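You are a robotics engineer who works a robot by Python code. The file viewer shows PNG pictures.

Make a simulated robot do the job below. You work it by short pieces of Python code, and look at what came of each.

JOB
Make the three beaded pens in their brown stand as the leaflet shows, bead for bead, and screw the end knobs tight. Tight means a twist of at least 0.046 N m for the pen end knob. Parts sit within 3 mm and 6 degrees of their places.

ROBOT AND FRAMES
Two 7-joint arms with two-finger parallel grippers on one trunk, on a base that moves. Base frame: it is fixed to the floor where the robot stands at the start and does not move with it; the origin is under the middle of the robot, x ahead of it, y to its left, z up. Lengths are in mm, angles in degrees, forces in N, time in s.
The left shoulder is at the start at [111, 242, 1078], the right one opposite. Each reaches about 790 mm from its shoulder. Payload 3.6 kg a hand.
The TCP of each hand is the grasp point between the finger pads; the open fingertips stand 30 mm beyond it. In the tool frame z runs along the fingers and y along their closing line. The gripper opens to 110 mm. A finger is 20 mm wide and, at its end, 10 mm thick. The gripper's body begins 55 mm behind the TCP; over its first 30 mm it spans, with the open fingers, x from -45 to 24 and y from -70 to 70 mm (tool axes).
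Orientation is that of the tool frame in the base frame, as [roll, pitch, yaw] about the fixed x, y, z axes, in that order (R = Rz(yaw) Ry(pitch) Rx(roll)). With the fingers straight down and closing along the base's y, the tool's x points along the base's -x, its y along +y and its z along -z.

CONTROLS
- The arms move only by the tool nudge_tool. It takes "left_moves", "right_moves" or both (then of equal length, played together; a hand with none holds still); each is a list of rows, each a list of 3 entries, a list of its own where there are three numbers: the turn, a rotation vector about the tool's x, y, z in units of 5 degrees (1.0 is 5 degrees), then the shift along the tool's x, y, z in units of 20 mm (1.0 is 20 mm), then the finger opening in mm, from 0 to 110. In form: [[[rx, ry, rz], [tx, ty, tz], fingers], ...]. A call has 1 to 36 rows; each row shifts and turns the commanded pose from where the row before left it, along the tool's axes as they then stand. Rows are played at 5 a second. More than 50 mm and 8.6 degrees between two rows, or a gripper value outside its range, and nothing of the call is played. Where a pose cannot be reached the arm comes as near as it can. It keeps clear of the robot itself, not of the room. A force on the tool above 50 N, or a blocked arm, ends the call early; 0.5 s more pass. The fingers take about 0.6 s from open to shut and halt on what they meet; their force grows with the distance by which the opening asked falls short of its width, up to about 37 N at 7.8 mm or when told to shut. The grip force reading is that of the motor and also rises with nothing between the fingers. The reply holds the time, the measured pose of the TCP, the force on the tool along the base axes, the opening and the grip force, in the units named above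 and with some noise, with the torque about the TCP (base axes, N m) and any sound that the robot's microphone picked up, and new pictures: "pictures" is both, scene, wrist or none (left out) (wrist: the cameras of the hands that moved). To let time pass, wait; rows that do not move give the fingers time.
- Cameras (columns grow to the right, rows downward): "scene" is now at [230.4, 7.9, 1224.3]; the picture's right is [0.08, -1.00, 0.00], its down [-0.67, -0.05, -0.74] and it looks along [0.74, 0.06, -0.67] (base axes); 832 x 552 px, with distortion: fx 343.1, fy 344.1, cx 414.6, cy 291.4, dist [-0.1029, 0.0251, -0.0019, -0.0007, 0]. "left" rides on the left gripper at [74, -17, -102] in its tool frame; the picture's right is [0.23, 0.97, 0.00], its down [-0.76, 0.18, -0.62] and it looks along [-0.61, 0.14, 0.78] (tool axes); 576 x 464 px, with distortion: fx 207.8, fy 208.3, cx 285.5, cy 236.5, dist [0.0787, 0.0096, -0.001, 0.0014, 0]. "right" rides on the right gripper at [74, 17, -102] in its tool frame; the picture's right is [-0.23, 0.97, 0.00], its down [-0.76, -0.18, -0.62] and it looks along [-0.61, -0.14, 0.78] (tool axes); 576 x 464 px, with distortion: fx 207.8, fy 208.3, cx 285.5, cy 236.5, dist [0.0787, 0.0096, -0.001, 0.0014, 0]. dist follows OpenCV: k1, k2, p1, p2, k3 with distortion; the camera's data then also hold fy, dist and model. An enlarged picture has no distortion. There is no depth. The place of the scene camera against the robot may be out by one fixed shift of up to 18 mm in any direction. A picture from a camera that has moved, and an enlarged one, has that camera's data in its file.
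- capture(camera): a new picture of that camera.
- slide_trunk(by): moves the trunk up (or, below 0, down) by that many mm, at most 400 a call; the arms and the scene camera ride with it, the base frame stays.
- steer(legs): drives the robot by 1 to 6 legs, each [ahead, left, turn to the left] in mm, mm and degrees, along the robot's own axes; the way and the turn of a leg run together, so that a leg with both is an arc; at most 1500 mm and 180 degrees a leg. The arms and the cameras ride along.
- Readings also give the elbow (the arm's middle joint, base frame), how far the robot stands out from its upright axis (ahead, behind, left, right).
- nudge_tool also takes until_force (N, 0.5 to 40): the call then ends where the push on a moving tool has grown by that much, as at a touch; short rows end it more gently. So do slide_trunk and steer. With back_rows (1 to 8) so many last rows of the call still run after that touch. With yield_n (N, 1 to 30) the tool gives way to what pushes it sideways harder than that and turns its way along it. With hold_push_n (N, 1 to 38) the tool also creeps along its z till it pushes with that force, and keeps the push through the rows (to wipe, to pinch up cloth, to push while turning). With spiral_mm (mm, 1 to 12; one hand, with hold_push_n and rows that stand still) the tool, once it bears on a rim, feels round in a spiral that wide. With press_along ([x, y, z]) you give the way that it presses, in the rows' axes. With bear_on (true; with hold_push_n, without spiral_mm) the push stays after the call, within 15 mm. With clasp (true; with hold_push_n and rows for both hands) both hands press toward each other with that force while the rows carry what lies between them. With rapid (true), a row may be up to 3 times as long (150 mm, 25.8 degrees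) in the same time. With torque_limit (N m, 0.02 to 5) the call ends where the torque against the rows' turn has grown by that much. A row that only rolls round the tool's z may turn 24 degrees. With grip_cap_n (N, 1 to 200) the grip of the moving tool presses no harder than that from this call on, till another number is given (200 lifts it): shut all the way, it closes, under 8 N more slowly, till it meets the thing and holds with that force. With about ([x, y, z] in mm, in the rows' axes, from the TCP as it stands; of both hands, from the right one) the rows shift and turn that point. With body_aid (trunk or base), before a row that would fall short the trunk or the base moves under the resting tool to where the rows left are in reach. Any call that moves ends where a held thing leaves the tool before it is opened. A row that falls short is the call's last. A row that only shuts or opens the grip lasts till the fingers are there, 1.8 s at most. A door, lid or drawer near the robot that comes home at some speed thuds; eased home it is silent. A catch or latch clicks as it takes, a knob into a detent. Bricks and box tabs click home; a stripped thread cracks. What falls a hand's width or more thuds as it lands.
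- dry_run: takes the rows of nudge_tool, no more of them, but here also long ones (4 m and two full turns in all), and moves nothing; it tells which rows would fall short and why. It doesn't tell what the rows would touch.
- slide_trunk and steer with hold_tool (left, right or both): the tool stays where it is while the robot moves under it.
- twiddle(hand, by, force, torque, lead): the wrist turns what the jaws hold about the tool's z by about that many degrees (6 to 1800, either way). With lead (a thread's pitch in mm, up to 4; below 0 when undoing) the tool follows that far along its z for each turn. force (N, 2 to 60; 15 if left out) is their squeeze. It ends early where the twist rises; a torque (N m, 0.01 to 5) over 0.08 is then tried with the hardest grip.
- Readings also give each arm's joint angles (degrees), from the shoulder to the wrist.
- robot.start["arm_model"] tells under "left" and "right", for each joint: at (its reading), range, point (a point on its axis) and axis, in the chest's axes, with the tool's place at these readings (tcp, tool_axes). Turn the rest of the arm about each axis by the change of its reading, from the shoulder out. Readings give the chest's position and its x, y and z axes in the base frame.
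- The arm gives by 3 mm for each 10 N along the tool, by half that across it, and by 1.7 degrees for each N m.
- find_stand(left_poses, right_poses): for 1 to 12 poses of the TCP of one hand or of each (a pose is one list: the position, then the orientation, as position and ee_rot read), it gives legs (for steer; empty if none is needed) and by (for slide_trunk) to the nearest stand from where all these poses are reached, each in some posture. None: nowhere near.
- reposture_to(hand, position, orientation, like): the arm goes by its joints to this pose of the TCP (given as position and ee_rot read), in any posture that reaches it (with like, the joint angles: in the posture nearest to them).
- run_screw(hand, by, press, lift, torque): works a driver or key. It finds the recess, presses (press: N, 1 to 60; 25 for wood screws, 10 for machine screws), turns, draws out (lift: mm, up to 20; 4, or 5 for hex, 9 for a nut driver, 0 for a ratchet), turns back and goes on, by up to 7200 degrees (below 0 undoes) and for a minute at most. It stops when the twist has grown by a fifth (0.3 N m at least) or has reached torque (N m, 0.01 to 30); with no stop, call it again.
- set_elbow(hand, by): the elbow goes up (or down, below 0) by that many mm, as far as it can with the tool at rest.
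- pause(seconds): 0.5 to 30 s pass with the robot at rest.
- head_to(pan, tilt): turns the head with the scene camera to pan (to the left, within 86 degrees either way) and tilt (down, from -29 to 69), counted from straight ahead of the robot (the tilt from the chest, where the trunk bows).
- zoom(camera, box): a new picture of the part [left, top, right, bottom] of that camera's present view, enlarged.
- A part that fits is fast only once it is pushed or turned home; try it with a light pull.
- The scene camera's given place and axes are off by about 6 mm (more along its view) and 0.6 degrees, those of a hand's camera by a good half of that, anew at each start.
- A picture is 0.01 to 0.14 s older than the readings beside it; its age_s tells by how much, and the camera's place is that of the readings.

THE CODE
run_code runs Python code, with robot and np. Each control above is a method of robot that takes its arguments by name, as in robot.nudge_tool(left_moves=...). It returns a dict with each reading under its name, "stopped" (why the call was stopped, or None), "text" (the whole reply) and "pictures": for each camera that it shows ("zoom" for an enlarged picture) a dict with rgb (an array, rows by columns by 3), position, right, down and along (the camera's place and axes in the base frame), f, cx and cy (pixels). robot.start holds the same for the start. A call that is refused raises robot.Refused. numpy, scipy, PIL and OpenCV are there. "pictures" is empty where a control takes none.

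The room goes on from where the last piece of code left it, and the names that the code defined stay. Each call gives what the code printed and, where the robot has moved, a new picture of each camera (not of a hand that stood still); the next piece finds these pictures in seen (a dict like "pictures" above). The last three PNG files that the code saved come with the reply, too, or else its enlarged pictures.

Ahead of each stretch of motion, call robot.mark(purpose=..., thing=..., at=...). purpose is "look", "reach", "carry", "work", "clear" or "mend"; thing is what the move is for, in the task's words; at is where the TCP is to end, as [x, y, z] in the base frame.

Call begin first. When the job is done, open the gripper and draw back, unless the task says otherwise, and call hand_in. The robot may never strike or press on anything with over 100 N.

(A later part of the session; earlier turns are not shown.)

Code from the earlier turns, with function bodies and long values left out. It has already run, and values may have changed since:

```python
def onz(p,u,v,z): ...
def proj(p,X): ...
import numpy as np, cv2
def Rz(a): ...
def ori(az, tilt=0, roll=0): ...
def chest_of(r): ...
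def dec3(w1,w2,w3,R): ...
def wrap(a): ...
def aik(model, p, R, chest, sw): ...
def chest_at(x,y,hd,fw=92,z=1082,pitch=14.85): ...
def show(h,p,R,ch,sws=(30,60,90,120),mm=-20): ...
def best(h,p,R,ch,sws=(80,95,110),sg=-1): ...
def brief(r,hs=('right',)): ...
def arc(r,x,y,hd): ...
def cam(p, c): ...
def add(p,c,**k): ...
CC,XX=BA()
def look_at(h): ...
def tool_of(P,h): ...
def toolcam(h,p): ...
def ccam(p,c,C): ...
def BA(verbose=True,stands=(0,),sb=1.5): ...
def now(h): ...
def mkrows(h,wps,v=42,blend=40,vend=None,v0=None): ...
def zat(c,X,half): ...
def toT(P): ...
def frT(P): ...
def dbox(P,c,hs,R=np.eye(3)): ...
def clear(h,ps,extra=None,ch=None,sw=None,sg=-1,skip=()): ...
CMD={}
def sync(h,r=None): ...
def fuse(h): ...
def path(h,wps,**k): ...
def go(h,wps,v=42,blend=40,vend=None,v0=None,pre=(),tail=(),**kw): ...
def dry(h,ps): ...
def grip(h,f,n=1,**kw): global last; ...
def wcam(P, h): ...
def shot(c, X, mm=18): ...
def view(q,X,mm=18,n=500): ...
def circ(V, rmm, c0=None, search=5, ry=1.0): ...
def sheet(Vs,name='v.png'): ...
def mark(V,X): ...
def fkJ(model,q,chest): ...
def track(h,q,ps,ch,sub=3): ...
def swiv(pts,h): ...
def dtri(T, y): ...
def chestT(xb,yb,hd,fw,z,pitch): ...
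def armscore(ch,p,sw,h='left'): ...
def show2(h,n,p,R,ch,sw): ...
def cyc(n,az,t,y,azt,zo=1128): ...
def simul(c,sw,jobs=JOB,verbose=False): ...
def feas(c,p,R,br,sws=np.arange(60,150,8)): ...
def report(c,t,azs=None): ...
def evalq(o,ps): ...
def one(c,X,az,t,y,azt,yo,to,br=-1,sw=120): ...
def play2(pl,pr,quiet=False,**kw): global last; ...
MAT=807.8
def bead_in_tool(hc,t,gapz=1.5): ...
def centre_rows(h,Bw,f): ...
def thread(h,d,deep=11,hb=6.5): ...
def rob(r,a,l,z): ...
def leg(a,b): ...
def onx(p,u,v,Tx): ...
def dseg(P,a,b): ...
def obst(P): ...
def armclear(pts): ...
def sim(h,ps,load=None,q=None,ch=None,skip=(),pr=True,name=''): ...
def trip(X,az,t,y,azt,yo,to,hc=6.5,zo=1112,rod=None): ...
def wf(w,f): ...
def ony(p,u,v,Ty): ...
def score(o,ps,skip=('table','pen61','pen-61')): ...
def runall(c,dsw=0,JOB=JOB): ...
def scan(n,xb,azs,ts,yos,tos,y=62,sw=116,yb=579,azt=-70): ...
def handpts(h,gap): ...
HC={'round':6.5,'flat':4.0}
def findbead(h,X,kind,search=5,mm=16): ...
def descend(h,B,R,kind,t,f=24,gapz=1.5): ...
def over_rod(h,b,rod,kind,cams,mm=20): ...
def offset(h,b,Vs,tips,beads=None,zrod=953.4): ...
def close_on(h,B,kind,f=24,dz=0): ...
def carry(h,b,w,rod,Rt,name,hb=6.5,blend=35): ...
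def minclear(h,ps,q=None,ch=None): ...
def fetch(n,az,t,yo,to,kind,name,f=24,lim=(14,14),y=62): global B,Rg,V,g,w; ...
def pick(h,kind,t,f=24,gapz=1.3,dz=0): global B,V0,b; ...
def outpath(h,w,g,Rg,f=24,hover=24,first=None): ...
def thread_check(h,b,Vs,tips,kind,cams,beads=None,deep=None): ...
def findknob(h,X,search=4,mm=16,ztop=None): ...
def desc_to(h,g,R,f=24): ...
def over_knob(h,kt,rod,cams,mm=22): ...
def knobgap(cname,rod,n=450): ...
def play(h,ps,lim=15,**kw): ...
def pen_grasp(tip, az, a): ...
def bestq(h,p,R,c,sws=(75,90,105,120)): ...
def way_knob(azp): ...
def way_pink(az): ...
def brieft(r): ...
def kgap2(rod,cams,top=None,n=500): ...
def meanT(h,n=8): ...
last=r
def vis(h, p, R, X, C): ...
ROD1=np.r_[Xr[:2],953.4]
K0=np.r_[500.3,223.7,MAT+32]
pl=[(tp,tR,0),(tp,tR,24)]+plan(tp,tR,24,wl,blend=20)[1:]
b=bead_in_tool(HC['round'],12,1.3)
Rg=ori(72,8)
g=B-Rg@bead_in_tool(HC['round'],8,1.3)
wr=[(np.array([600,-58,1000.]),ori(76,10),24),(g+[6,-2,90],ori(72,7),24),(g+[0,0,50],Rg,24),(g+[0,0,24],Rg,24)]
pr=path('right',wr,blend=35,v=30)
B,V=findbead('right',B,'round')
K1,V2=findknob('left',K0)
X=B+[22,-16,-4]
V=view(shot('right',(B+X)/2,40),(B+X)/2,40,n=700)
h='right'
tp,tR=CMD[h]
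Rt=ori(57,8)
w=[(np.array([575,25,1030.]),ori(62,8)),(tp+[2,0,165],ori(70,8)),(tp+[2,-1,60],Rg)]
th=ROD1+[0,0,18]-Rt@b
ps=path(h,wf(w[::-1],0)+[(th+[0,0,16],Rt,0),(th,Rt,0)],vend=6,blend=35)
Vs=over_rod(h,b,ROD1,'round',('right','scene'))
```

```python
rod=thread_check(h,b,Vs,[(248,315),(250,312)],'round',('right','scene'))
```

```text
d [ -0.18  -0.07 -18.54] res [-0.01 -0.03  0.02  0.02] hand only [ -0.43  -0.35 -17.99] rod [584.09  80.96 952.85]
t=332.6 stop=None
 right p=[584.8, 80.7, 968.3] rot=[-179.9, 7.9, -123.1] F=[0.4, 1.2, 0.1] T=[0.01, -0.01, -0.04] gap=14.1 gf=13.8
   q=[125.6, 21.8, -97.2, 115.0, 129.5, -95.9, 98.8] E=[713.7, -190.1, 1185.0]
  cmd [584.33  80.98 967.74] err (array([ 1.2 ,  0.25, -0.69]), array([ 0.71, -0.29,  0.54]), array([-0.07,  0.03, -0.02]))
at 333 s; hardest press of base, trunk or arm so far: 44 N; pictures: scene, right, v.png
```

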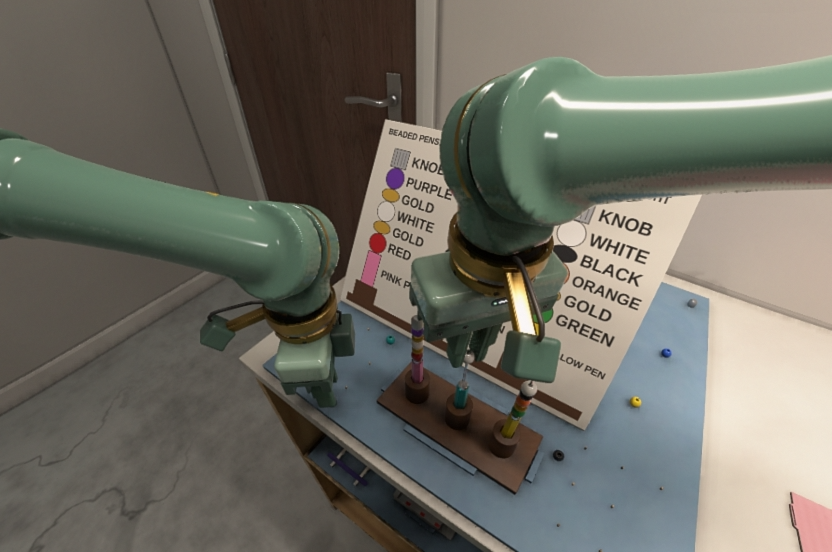

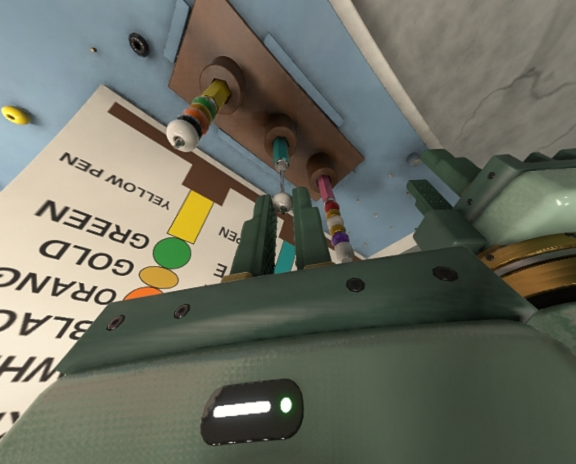

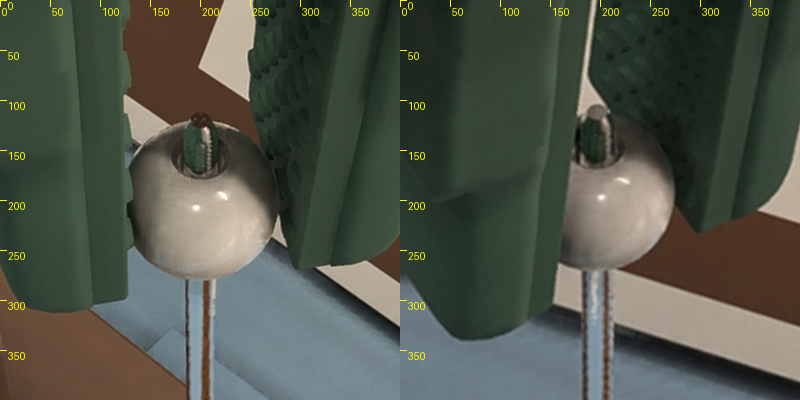

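```python
ROD1=np.r_[rod[:2],953.4]
B=XX['black'].copy();Rg=ori(97,14);g=B-Rg@bead_in_tool(HC['flat'],14,0.7)
w=[(np.array([600,15,1030.]),ori(72,11)),(g+[2,-6,170],ori(92,14)),(g+[0,-2,60],Rg)]
ps=outpath(h,w,g,Rg);sim(h,ps+[(g,Rg,24)])
o=track(h,last[h+'_joint angles'],ps,chest_of(last),sub=1)
for x,p in zip(o,ps[1:]):print(np.round(p[0]),np.round(x[0]),'%.1f'%x[2],{k:round(v[0]) for k,v in clear(h,[p,p]).items() if v[0]<40})
```

```text
right 13 rows; arm {} err 0.0 sw 88 [92, 54, -89, 136, 100, -90, 47] {'hand-table': (0.7, 12), 'hand-pen0': (3.5, 1), 'hand-leaf': (20.1, 12), 'hand-pen-61': (21.9, 12), 'hand-pen61': (28.8, 0), 'hand-stand': (28.9, 12)}
[584.  81. 968.] [125.  22. -97. 115. 129. -96.  99.] 0.0 {'hand-pen0': 4, 'hand-pen61': 29, 'hand-pen-61': 34}
[584.  81. 986.] [127.  22. -96. 114. 132. -97.  98.] 0.0 {'hand-pen0': 4, 'hand-pen61': 29, 'hand-pen-61': 39}
[ 586.   72. 1012.] [130.  24. -94. 114. 137. -99.  96.] 0.0 {'hand-pen0': 26}
[ 594.   39. 1024.] [ 130.   31.  -91.  120.  138. -101.   89.] 0.0 {'hand-pen-61': 39}
[ 602.   10. 1027.] [ 129.   38.  -89.  125.  138. -102.   81.] 0.0 {}
[ 611.  -15. 1021.] [ 126.   45.  -86.  130.  138. -103.   72.] 0.0 {'hand-pen-61': 39}
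[ 619.  -38. 1010.] [ 122.   51.  -83.  133.  137. -103.   61.] 0.0 {}
[622. -46. 973.] [ 114.   54.  -83.  136.  130. -100.   55.] 0.0 {}
[621. -44. 933.] [108.  55. -85. 137. 121. -97.  53.] 0.0 {}
[621. -43. 901.] [102.  54. -86. 138. 114. -95.  50.] 0.0 {'hand-pen-61': 25, 'hand-stand': 36}
[620. -42. 878.] [ 98.  54. -87. 137. 108. -93.  49.] 0.0 {'hand-pen-61': 22, 'hand-stand': 29, 'hand-leaf': 38, 'hand-table': 39}
[620. -42. 864.] [ 96.  54. -88. 137. 105. -92.  49.] 0.0 {'hand-pen-61': 22, 'hand-table': 25, 'hand-stand': 29, 'hand-leaf': 32}
at 333 s; hardest press of base, trunk or arm so far: 44 N; pictures: none, as the robot has not moved
```

```python
robot.mark(purpose='reach',thing='black bead',at=g.tolist())
r=play(h,ps)
B,V=findbead(h,B,'flat')
V2=view(shot(h,B,40),B,40,n=500);g=B-Rg@bead_in_tool(HC['flat'],14,0.7)
for sy in(-1,1):
    for c in[(-10,11),(10,11),(10,21),(-10,21)]:
        mark(V2,g+Rg@[c[0],sy*c[1],30])
X=ROD1-[0,0,40];sheet([V,V2,view(shot('scene',X,50),X,50)])
```

```text
t=335.8 stop=None
 right p=[620.5, -42.3, 864.5] rot=[-180.0, 14.1, -83.1] F=[-0.1, -0.1, 0.1] T=[-0.02, 0.0, 0.01] gap=23.8 gf=0.0
   q=[97.3, 54.6, -89.3, 137.5, 105.2, -91.2, 48.7] E=[733.9, -357.3, 1050.3]
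  cmd [620.38 -42.33 864.  ] err (array([ 0.01, -0.44, -0.73]), array([ 0.14, -0.01,  0.47]), array([ 0.04, -0.01, -0.14]))
bead [620.6  -42.02 811.8 ] moved [ 0.3  -0.29] r 6.56
at 336 s; hardest press of base, trunk or arm so far: 44 N; pictures: scene, right, v.png
```

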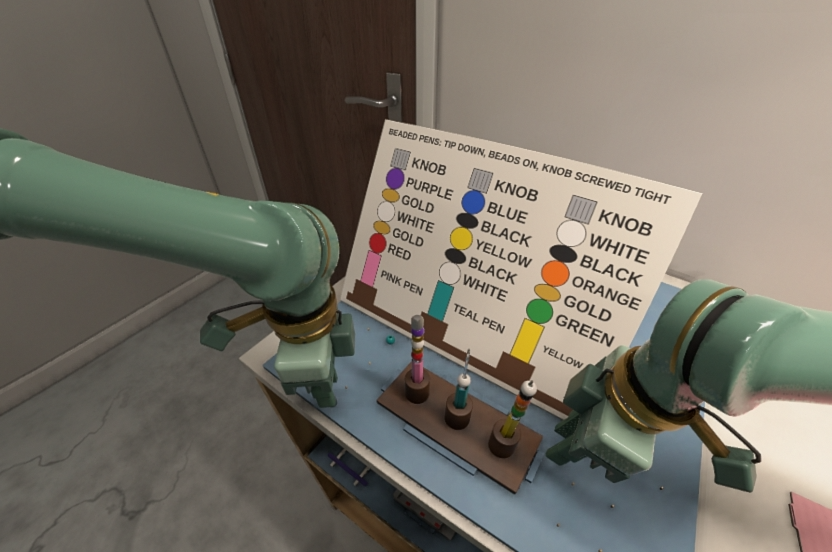

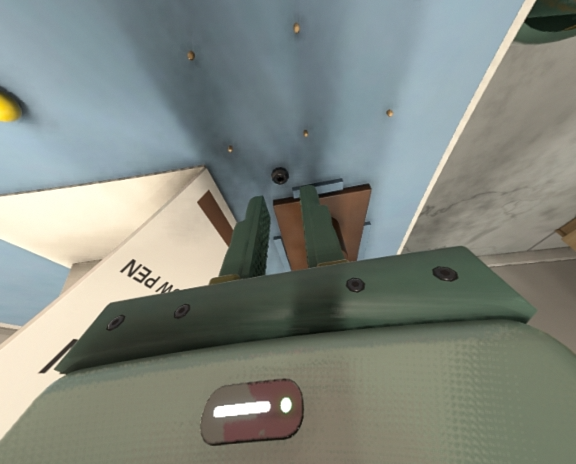

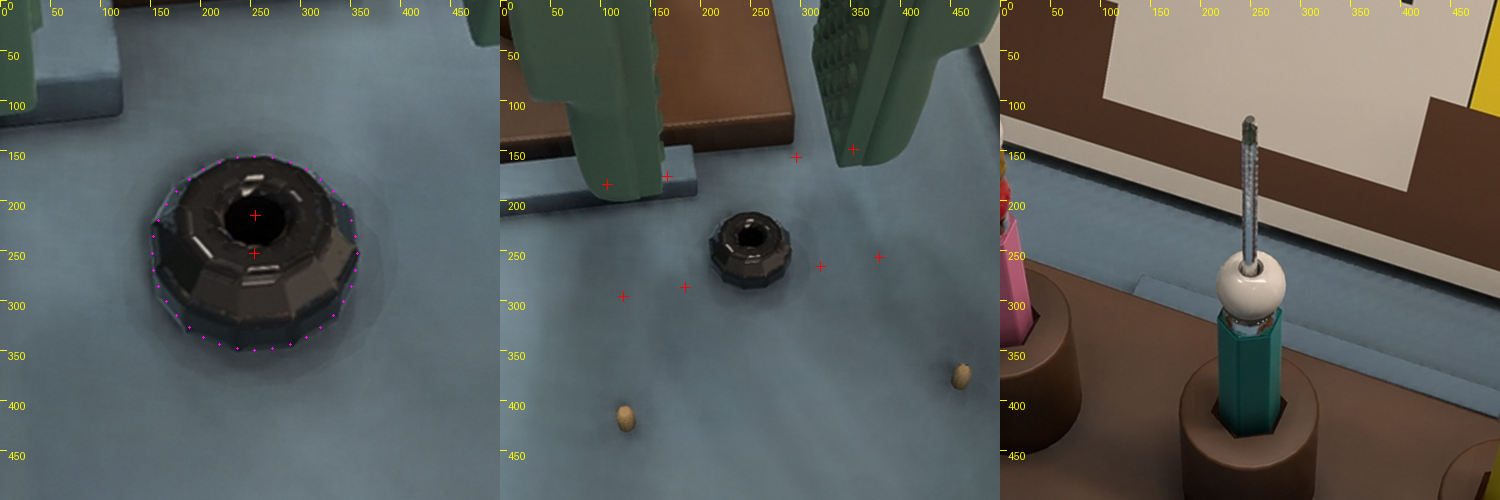

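```python
Rh=Rz(97)
for nm,uv,z in[('foot',(196,196),MAT),('foot',(50,210),MAT),('top',(195,180),MAT+4),('top',(50,193),MAT+4)]:
    P=onz(V2,*uv,z);print(nm,Rh.T@(P-B))
F=onz(V2,196,196,MAT)
for hz in(3,4,5):print(hz,proj(V2,F+[0,0,hz]))
for t,back in((14,0),(14,2),(11,1.5),(10,1)):
    R=ori(97,t);bt=bead_in_tool(4,t,0.7);gg=B-R@bt-back*Rh[:,0]
    c=clear(h,[(gg,R,22)]*2,None,skip=('table',))
    print(t,back,'bead in tool',R.T@(B-gg),'front corner',Rh.T@(gg+R@[-10,11,30]-B)+[0,0,4],{k:round(v[0]) for k,v in c.items() if v[0]<40})
```

```text
foot [15.8   6.46 -4.  ]
foot [17.34 31.29 -4.  ]
top [16.02  6.43  0.  ]
top [17.68 30.63  0.  ]
3 [195.24 184.82]
4 [194.98 181.02]
5 [194.71 177.19]
14 0 bead in tool [ 6.29  0.   27.52] front corner [16.4  11.    5.54] {'hand-leaf': 20, 'hand-pen-61': 22, 'hand-stand': 29}
14 2 bead in tool [ 4.35  0.   28.01] front corner [14.4  11.    5.54] {'hand-leaf': 20, 'hand-pen-61': 24, 'hand-stand': 31}
11 1.5 bead in tool [ 4.62  0.   27.68] front corner [14.8  11.    4.52] {'hand-pen-61': 19, 'hand-leaf': 20, 'hand-stand': 31, 'wrist-pen-61': 37}
10 1 bead in tool [ 5.04 -0.   27.52] front corner [15.24 11.    4.17] {'hand-pen-61': 17, 'hand-leaf': 20, 'hand-stand': 30, 'wrist-pen-61': 34}
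at 336 s; hardest press of base, trunk or arm so far: 44 N; pictures: none, as the robot has not moved
```

```python
descend(h,B-1.2*Rh[:,0],Rg,'flat',14,f=22,gapz=0.9)
B2,V=findbead(h,B,'flat',search=3);assert np.linalg.norm(B2-B)<2.5
b,V0=close_on(h,B2,'flat',f=22)
assert 12<last[h+'_finger_gap']<14.5 and abs(b[1])<0.8
tp,tR=CMD[h];Rt=ori(57,14)
w=[(np.array([595,20,1030.]),ori(68,14)),(tp+[0,-4,172],ori(90,14)),(tp+[0,-2,60],Rg)]
carry(h,b,w,ROD1,Rt,'black bead',hb=4)
Vs=over_rod(h,b,ROD1,'flat',('right','scene'));sheet([V0]+Vs)
```

```text
t=338.4 stop=stopped in row 6 (right hand): the force on the tool changed by as much as was asked; the commanded pose now lies on the row's line, as far along as the tool got
 right p=[620.3, -43.7, 840.5] rot=[179.9, 14.0, -83.1] F=[0.6, 0.2, 2.3] T=[-0.01, -0.03, -0.01] gap=22.4 gf=0.6
   q=[93.4, 54.7, -90.4, 137.0, 99.8, -89.4, 47.6] E=[730.1, -360.0, 1039.7]
  cmd [620.23 -43.5  840.26] err None
bead [620.23 -41.75 811.8 ] moved [-0.36  0.28] r 6.58
off [ 5.23 -0.26 28.03] gap 13.1 gf 14.3 F [-0.1, 1.1, 1.0]
bead [620.22 -41.9  811.8 ] moved [-0.01 -0.15] r 6.59
in tool [ 5.07  0.1  28.02]
 right 11 rows; arm {} err 0.0 sw 106 [129, 24, -95, 118, 127, -95, 101] {'load-pen0': (7.1, 10), 'hand-pen0': (10.8, 10), 'load-table': (15.4, 0), 'hand-table': (19.0, 0), 'hand-pen-61': (23.8, 0), 'hand-leaf': (29.0, 0), 'hand-stand': (30.8, 0), 'load-pen-61': (36.4, 6), 'hand-pen61': (38.6, 10)}
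t=342.3 stop=None
 right p=[584.0, 79.1, 998.9] rot=[179.7, 13.8, -123.1] F=[-0.6, -0.1, -0.4] T=[-0.02, -0.02, -0.02] gap=13.0 gf=14.3
   q=[129.4, 23.8, -95.1, 118.4, 127.7, -94.8, 100.8] E=[712.2, -207.0, 1199.7]
  cmd [583.27  79.34 997.6 ] err (array([-0.23,  0.15,  0.15]), array([ 0.83, -0.25,  1.59]), array([0.08, 0.23, 0.03]))
right bead px [251.03 183.46  87.02]
scene bead px [244.57 174.14  82.42]
at 342 s; hardest press of base, trunk or arm so far: 44 N; pictures: scene, right, v.png
```

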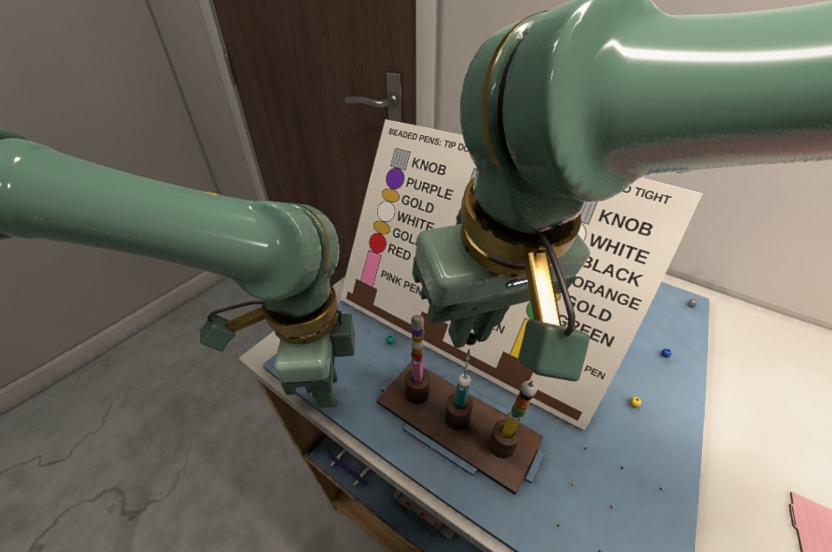

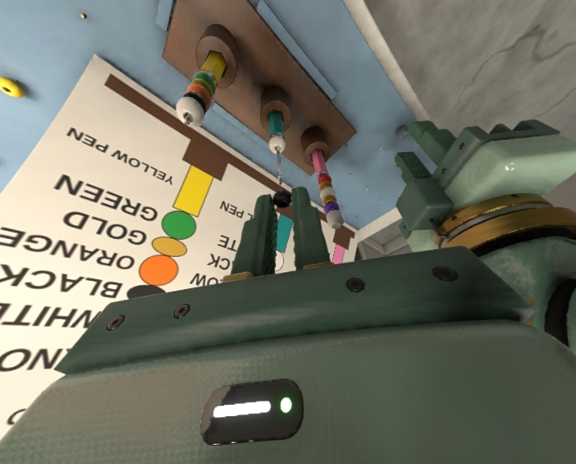

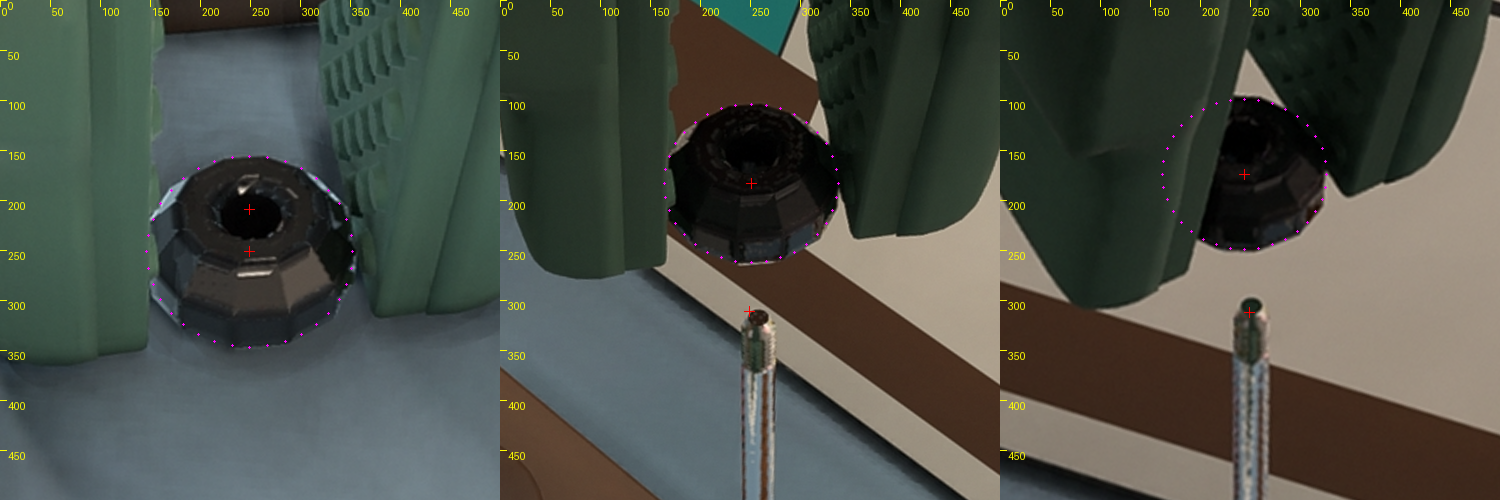

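```python
rod=thread_check(h,b,Vs,[(258.5,317),(252,305)],'flat',('right','scene'))
```

```text
d [  0.44  -0.45 -16.59] res [ 0.   -0.04  0.01  0.04] hand only [ -0.02  -0.94 -15.79] rod [584.6   80.51 952.6 ]
t=344.1 stop=None
 right p=[584.2, 78.3, 972.4] rot=[179.7, 13.9, -122.9] F=[-0.2, 0.3, -0.3] T=[0.01, 0.0, -0.02] gap=13.0 gf=14.5
   q=[126.5, 24.0, -96.8, 120.2, 122.9, -93.0, 101.7] E=[715.5, -200.1, 1187.4]
  cmd [583.72  78.86 972.14] err (array([-0.38,  0.37,  0.61]), array([ 0.49, -0.58,  0.39]), array([0.05, 0.18, 0.15]))
at 344 s; hardest press of base, trunk or arm so far: 44 N; pictures: scene, right, v.png
```

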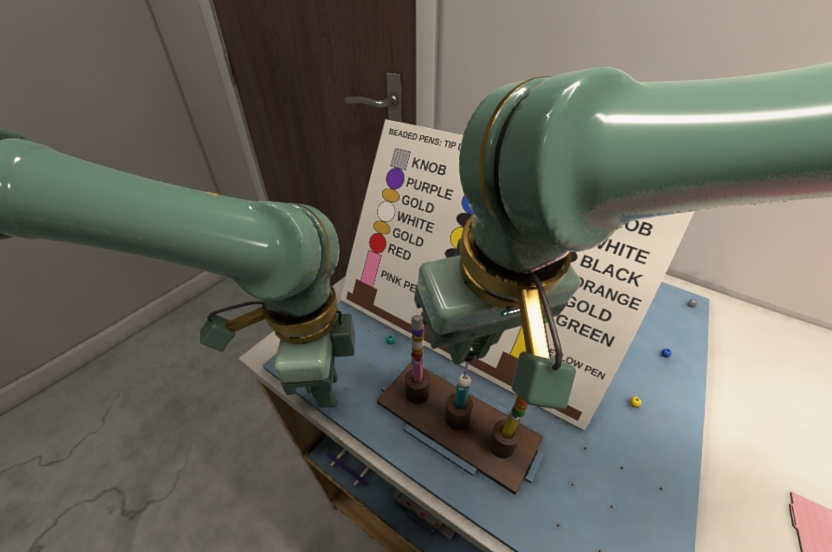

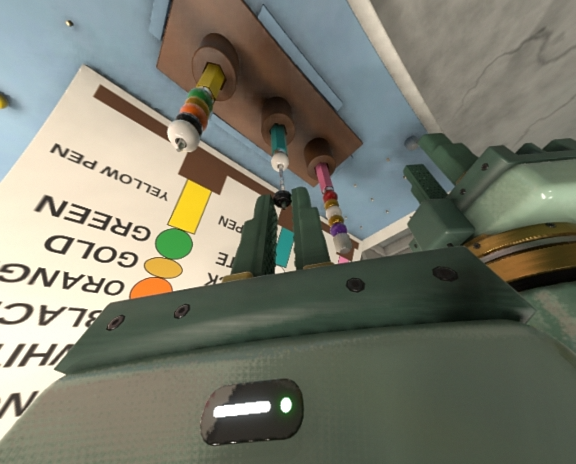

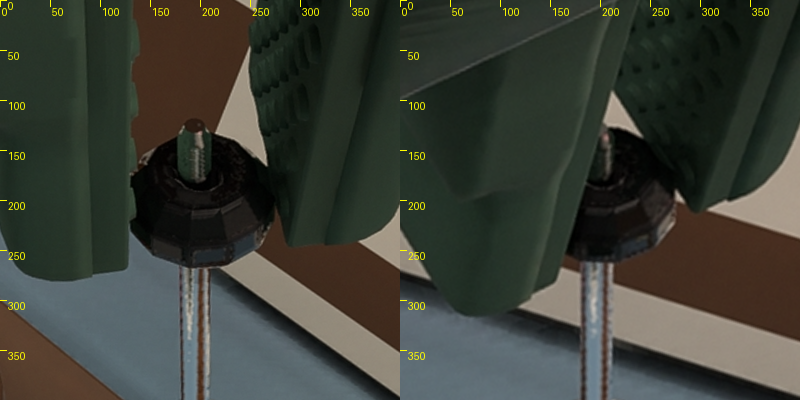

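```python
ROD1=np.r_[(ROD1[:2]+rod[:2])/2,953.4];ch=chest_of(last)
By,_=findbead('scene',XX['yellow'],'round');XX['yellow']=By
tp,tR=CMD[h]
def scan2(name,kind,gz,azs,ts,via):
  for az in azs:
    for t in ts:
        R=ori(az,t);g=XX[name]-R@bead_in_tool(HC[kind],t,gz)
        w=via(g,R,az,t);ps=outpath(h,w,g,R)+[(g,R,24)]
        o=track(h,last[h+'_joint angles'],ps,ch,sub=1);c=clear(h,ps[4:],None,skip=('table',))
        a=min(min(armclear(x[1]).values()) for x in o)
        print(name,az,t,len(ps),'q',np.round(o[-1][0]),'err %.1f arm %.0f'%(max(x[2] for x in o),a),{k:(round(v[0]),v[1]) for k,v in c.items() if v[0]<45})
via=lambda g,R,az,t:[(np.array([630,-20,1030.]),ori((57+az)/2,(14+t)/2)),(g+[-15,-25,130],R),(g+[0,0,60],R)]
scan2('yellow','round',1.8,(70,85,95),(12,18,24),via)
```

```text
bead [750.91 -97.92 814.3 ] moved [-1.07  0.21] r 7.11
yellow 70 12 15 q [101.  67. -96. 122. 103. -84.  46.] err 0.0 arm 42 {'hand-leaf': (0, 10), 'wrist-leaf': (25, 10), 'hand-pen-61': (38, 0), 'hand-pen0': (45, 0)}
yellow 70 18 15 q [ 99.  71. -96. 125.  97. -77.  43.] err 0.0 arm 62 {'hand-leaf': (6, 10), 'hand-pen-61': (38, 0), 'wrist-leaf': (40, 10), 'hand-pen0': (45, 0)}
yellow 70 24 15 q [ 98.  75. -97. 128.  90. -68.  41.] err 0.0 arm 81 {'hand-leaf': (15, 10), 'hand-pen-61': (38, 0)}
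yellow 85 12 15 q [ 97.  67. -92. 120. 107. -86.  28.] err 0.0 arm 41 {'hand-leaf': (4, 10), 'wrist-leaf': (26, 10), 'hand-pen-61': (38, 0), 'hand-pen0': (45, 0)}
yellow 85 18 15 q [ 95.  71. -91. 122. 103. -77.  23.] err 0.0 arm 60 {'hand-leaf': (14, 10), 'hand-pen-61': (38, 0), 'wrist-leaf': (41, 10)}
yellow 85 24 15 q [ 94.  75. -91. 124. 100. -68.  18.] err 0.0 arm 80 {'hand-leaf': (24, 10), 'hand-pen-61': (38, 0)}
yellow 95 12 15 q [ 94.  67. -88. 119. 110. -87.  17.] err 0.0 arm 39 {'hand-leaf': (9, 8), 'wrist-leaf': (26, 10), 'hand-pen-61': (38, 0), 'hand-pen0': (45, 0)}
yellow 95 18 15 q [ 93.  71. -88. 120. 108. -79.  10.] err 0.0 arm 58 {'hand-leaf': (18, 8), 'hand-pen-61': (38, 0), 'wrist-leaf': (41, 10)}
yellow 95 24 15 q [ 91.  75. -88. 121. 107. -70.   3.] err 0.0 arm 77 {'hand-leaf': (28, 9), 'hand-pen-61': (38, 0)}
at 344 s; hardest press of base, trunk or arm so far: 44 N; pictures: 925_zoom.png
```

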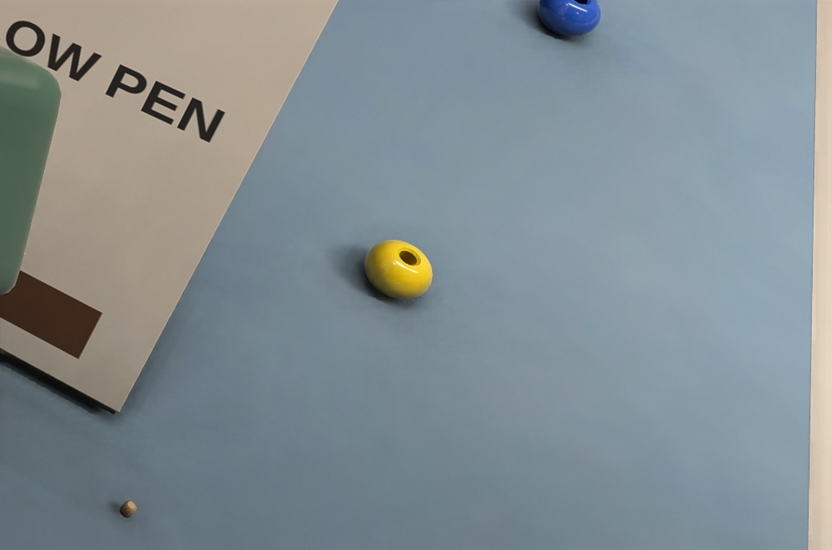

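```python
B=XX['yellow'].copy();Rg=ori(93,22);g=B-Rg@bead_in_tool(HC['round'],22,1.8)
w=[(np.array([622,-20,1030.]),ori(75,18)),(g+[-15,-28,130],Rg),(g+[0,-4,60],Rg)]
ps=outpath(h,w,g,Rg);sim(h,ps+[(g,Rg,24)]);print(minclear(h,ps))
robot.mark(purpose='reach',thing='yellow bead',at=g.tolist())
r=play(h,ps)
B,V=findbead(h,B,'round')
V2=view(shot(h,B,40),B,40,n=500)
X=ROD1-[0,0,40];sheet([V,V2,view(shot('scene',X,50),X,50)])
```

```text
right 14 rows; arm {} err 0.0 sw 93 [93, 74, -89, 121, 106, -72, 8] {'hand-table': (1.8, 13), 'hand-pen0': (3.3, 0), 'hand-leaf': (24.7, 12), 'hand-pen61': (28.5, 0), 'hand-pen-61': (33.4, 0)}
(np.float64(75.25286288417269), 24.7)
t=348.0 stop=None
 right p=[750.9, -104.3, 865.7] rot=[179.9, 22.0, -87.1] F=[0.3, -0.1, -0.1] T=[-0.03, 0.02, 0.03] gap=24.1 gf=0.0
   q=[95.1, 74.7, -86.8, 122.3, 110.3, -76.2, 10.0] E=[687.9, -457.9, 1063.9]
  cmd [ 751.17 -103.18  865.19] err (array([ 0.24,  0.32, -0.27]), array([-0.28, -1.21,  0.54]), array([0.14, 0.06, 0.05]))
bead [750.79 -98.03 814.3 ] moved [-0.12 -0.11] r 7.17
at 348 s; hardest press of base, trunk or arm so far: 44 N; pictures: scene, right, v.png
```

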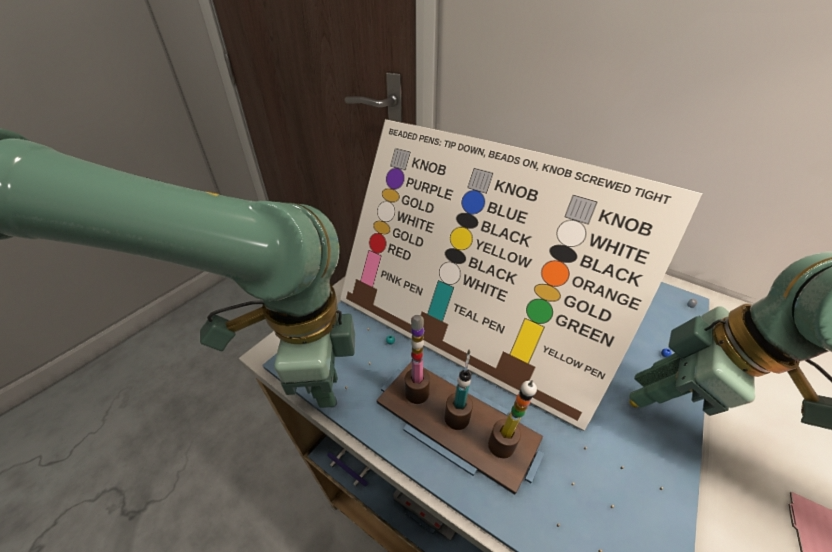

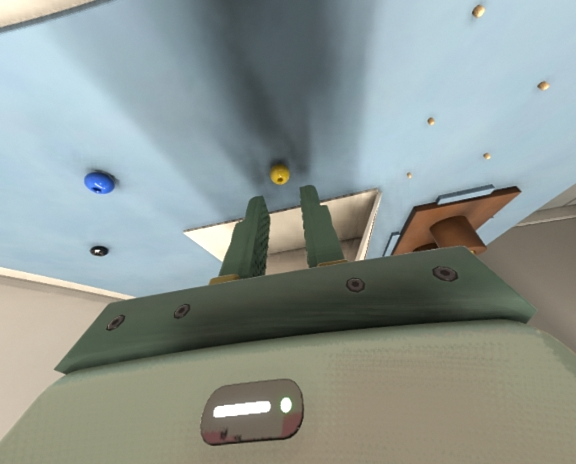

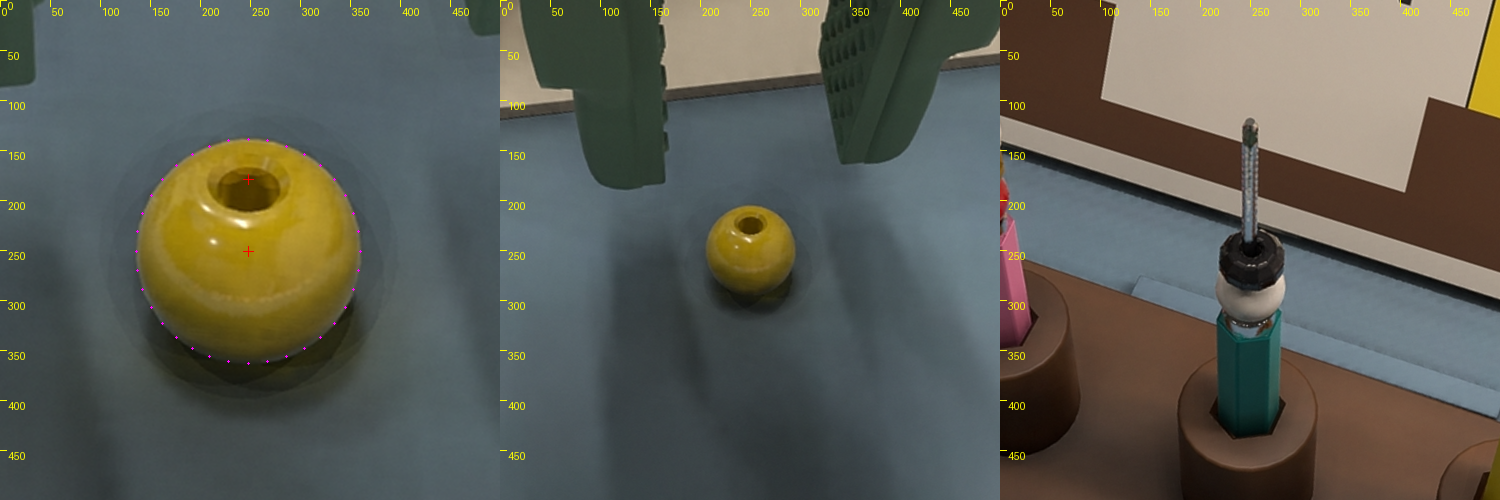

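```python
pick(h,'round',22,f=22,gapz=1.8)
tp,tR=CMD[h];Rt=ori(52,22)
w=[(np.array([615,-10,1030.]),ori(68,22)),(tp+[-15,-28,130],Rg),(tp+[0,-4,60],Rg)]
carry(h,b,w,ROD1,Rt,'yellow bead')
Vs=over_rod(h,b,ROD1,'round',('right','scene'));sheet([V0]+Vs)
```

```text
t=349.5 stop=None
 right p=[751.0, -105.7, 841.3] rot=[179.8, 22.0, -86.9] F=[-0.1, -0.3, -0.1] T=[0.03, 0.01, -0.01] gap=22.5 gf=0.1
   q=[91.9, 74.2, -87.8, 121.5, 106.4, -72.6, 8.2] E=[691.4, -453.2, 1058.8]
  cmd [ 751.11 -103.45  841.29] err (array([ 0.55, -0.  ,  1.19]), array([-0.06, -2.51,  0.14]), array([0.17, 0.06, 0.22]))
bead [750.92 -98.48 814.3 ] moved [ 0.14 -0.46] r 7.15
off [ 5.53 -0.09 26.89] gap 13.2 gf 14.7 F [-0.1, 1.2, 0.5]
bead [750.94 -97.81 814.3 ] moved [0.02 0.68] r 7.13
in tool [ 4.8  -0.02 27.18]
 right 13 rows; arm {} err 0.0 sw 106 [129, 25, -94, 125, 118, -96, 113] {'load-pen0': (9.9, 12), 'hand-pen0': (11.8, 12), 'load-table': (17.2, 0), 'hand-table': (19.2, 0), 'hand-leaf': (26.5, 0), 'hand-pen-61': (37.6, 9), 'load-pen-61': (38.7, 9)}
t=353.6 stop=None
 right p=[579.6, 75.5, 998.3] rot=[-179.9, 22.0, -128.0] F=[0.6, 0.8, 0.0] T=[-0.03, 0.0, 0.02] gap=13.2 gf=14.8
   q=[130.0, 24.4, -94.5, 125.2, 118.8, -95.0, 113.4] E=[712.8, -206.6, 1202.1]
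  cmd [580.58  76.12 998.2 ] err (array([-0.98, -0.34, -1.87]), array([-1.2 , -0.73, -0.1 ]), array([ 0.06, -0.14,  0.  ]))
right bead px [250.71 162.76  92.26]
scene bead px [243.05 184.4   89.9 ]
at 354 s; hardest press of base, trunk or arm so far: 44 N; pictures: scene, right, v.png
```

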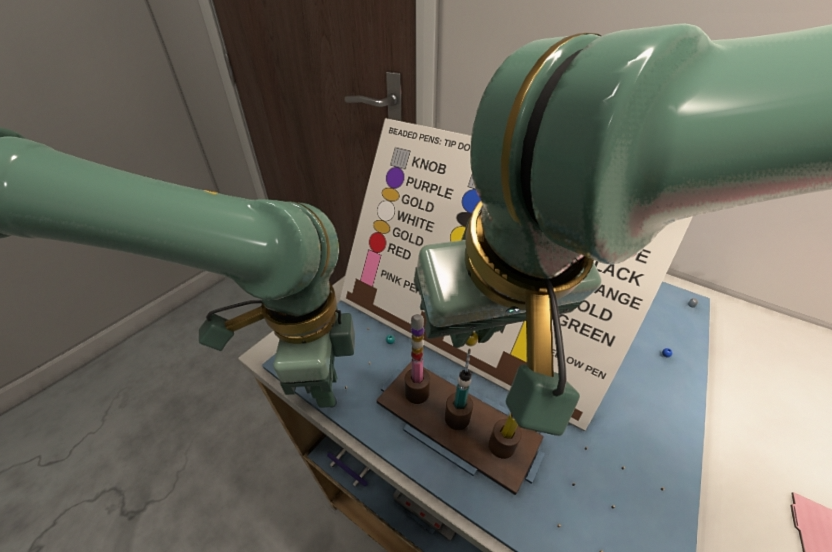

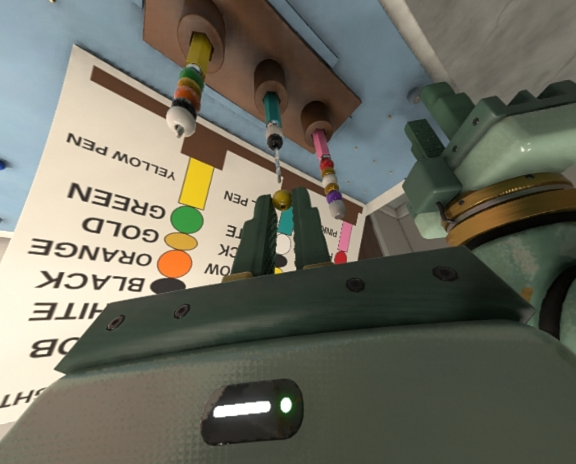

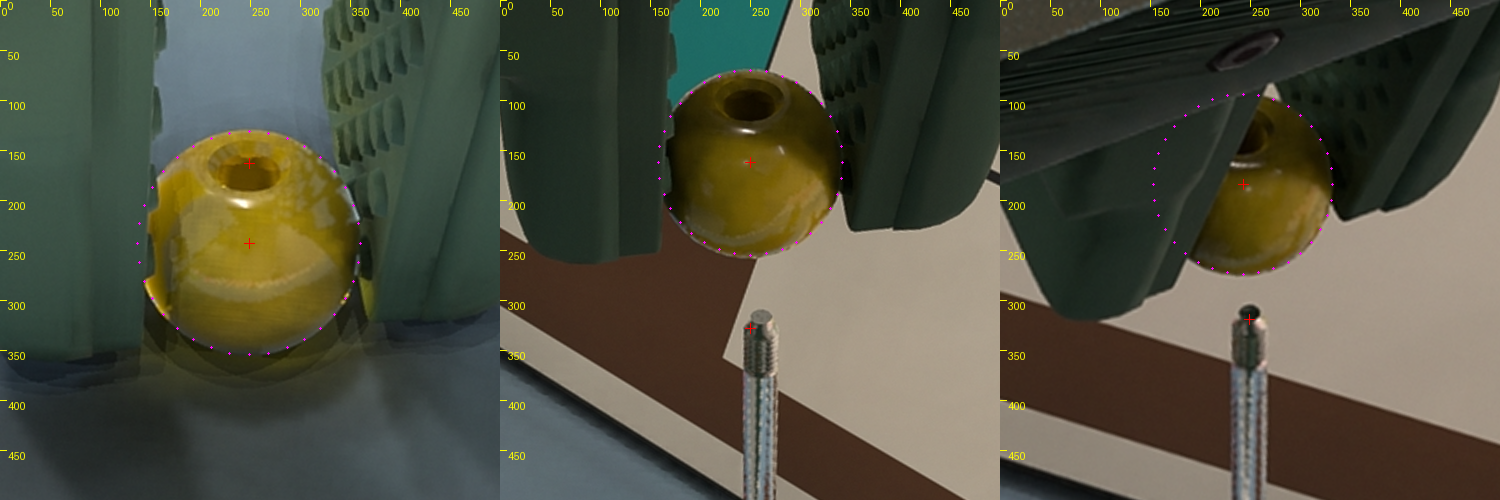

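```python
rod=thread_check(h,b,Vs,[(261,317),(250,312)],'round',('right','scene'))
```

```text
d [  1.5    0.15 -17.66] res [ 0.05 -0.07 -0.03  0.08] hand only [  1.48   0.2  -17.81] rod [585.64  80.78 953.55]
t=355.8 stop=None
 right p=[583.3, 75.9, 970.8] rot=[-179.9, 22.1, -128.0] F=[0.8, -0.4, 0.3] T=[0.0, -0.01, -0.04] gap=13.2 gf=14.7
   q=[126.6, 24.3, -96.7, 126.5, 113.2, -93.6, 114.6] E=[717.3, -203.8, 1187.3]
  cmd [582.23  76.33 969.68] err (array([0.28, 1.01, 0.13]), array([ 1.22, -0.37,  1.26]), array([ 0.09, -0.18,  0.03]))
at 356 s; hardest press of base, trunk or arm so far: 44 N; pictures: scene, right, v.png
```

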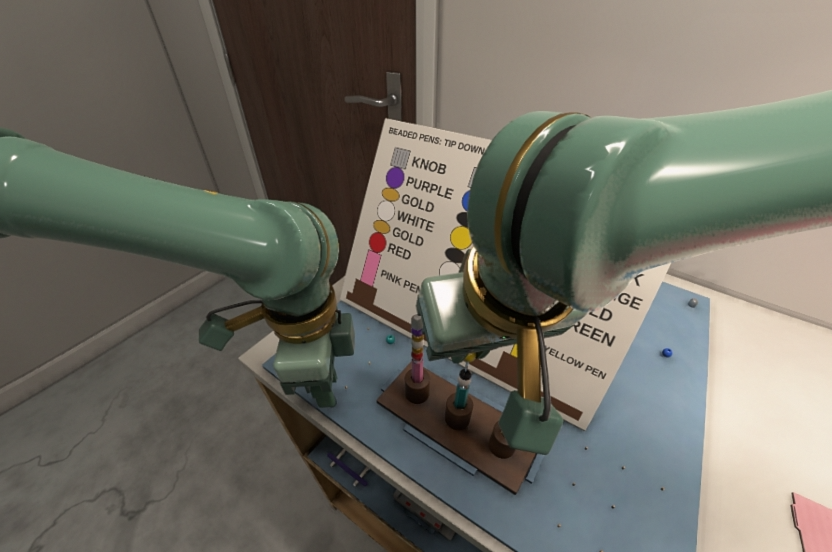

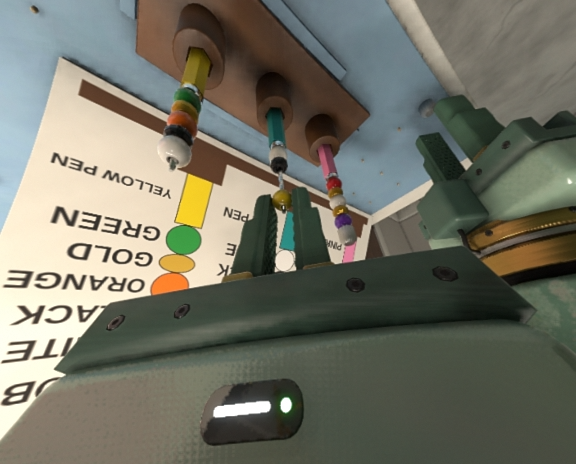

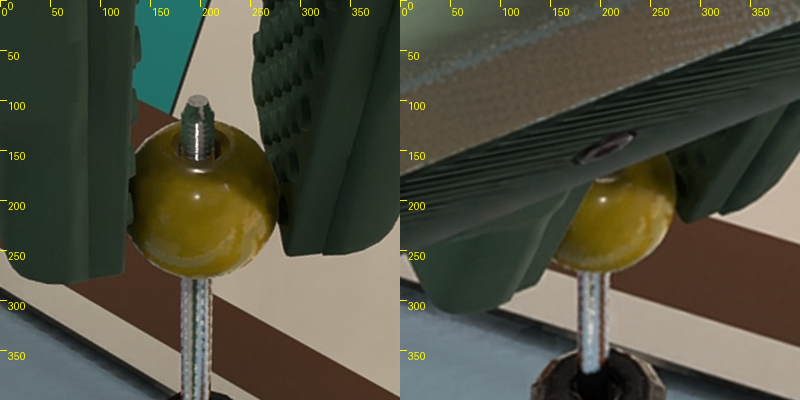

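```python
ROD1=np.r_[(ROD1[:2]*2+rod[:2])/3,953.4]
for az,t in((50,18),(60,20),(65,24),(45,22),(75,22)):
    R=ori(az,t);g=XX['blackB']-R@bead_in_tool(4,t,0.8)
    w=[(np.array([640,-40,1020.]),ori(az+8,22)),(np.array([780,-160,965.]),ori(az+5,t+2)),(g+[-20,-65,75],R),(g+[0,0,60],R)]
    ps=outpath(h,w,g,R)+[(g,R,24)]
    o=track(h,last[h+'_joint angles'],ps,ch,sub=1);c=clear(h,ps[4:],None,skip=('table',))
    a=[min(armclear(x[1]).values()) for x in o]
    print(az,t,len(ps),'q',np.round(o[-1][0]),'err %.1f arm %.0f at %d'%(max(x[2] for x in o),min(a),np.argmin(a)),{k:(round(v[0]),v[1]) for k,v in c.items() if v[0]<45},dry(h,ps))
```

```text
50 18 20 q [100.  46. -94.  70. 108. -76.  31.] err 0.0 arm 41 at 16 {'hand-pen-61': (33, 0), 'hand-leaf': (40, 9), 'hand-pen0': (42, 0)} every row is in reach
60 20 20 q [ 98.  48. -90.  70. 109. -75.  18.] err 0.0 arm 53 at 16 {'hand-pen-61': (32, 0), 'hand-leaf': (40, 4), 'hand-pen0': (42, 0)} every row is in reach
65 24 20 q [ 96.  50. -88.  72. 109. -70.  10.] err 0.0 arm 61 at 16 {'hand-pen-61': (32, 0), 'hand-leaf': (38, 4), 'hand-pen0': (41, 0)} every row is in reach
45 22 20 q [101.  49. -96.  75. 102. -70.  38.] err 0.0 arm 34 at 16 {'hand-pen-61': (33, 0), 'wrist-leaf': (37, 13), 'hand-leaf': (40, 9), 'hand-pen0': (42, 0)} every row is in reach
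75 22 21 q [ 94.  48. -84.  66. 115. -77.  -3.] err 0.0 arm 71 at 17 {'hand-pen-61': (31, 1), 'hand-leaf': (36, 5), 'hand-pen0': (37, 0)} every row is in reach
at 356 s; hardest press of base, trunk or arm so far: 44 N; pictures: scene
```

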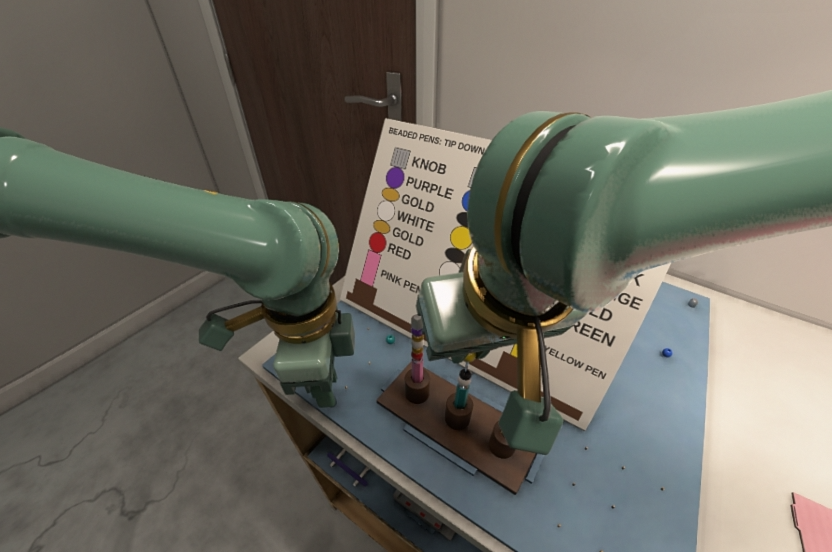

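```python
B=XX['blackB'].copy();t=17;Rg=ori(63,t);g=B-Rg@bead_in_tool(4,t,0.8)
w=[(np.array([638,-40,1026.]),ori(66,21)),(np.array([780,-162,965.]),ori(68,19)),(g+[-20,-65,75],Rg),(g+[0,0,60],Rg)]
ps=outpath(h,w,g,Rg);sim(h,ps+[(g,Rg,24)]);print(minclear(h,ps))
robot.mark(purpose='reach',thing='black bead',at=g.tolist())
r=play(h,ps,lim=35)
B,V=findbead(h,B,'flat')
V2=view(shot(h,B,40),B,40,n=500)
X=ROD1-[0,0,40];sheet([V,V2,view(shot('scene',X,50),X,50)])
```

```text
right 19 rows; arm {'leaf': 52} err 0.0 sw 92 [99, 46, -90, 67, 113, -80, 15] {'hand-table': (0.8, 18), 'hand-pen0': (1.4, 0), 'hand-pen61': (27.8, 0), 'hand-pen-61': (28.7, 0)}
(np.float64(51.51428724009854), 42.7)
t=360.7 stop=None
 right p=[953.2, -39.8, 864.7] rot=[179.9, 17.0, -117.3] F=[0.9, -0.6, 0.1] T=[0.0, -0.04, 0.0] gap=24.2 gf=0.0
   q=[99.8, 46.3, -88.1, 67.4, 113.7, -83.3, 16.8] E=[746.4, -308.8, 1064.0]
  cmd [953.81 -39.49 864.17] err (array([ 1.12, -0.15, -0.89]), array([-0.55, -0.36,  0.49]), array([ 0.05, -0.06, -0.34]))
bead [953.98 -35.11 811.8 ] moved [-0.61  2.7 ] r 6.51
at 361 s; hardest press of base, trunk or arm so far: 44 N; pictures: scene, right, v.png
```

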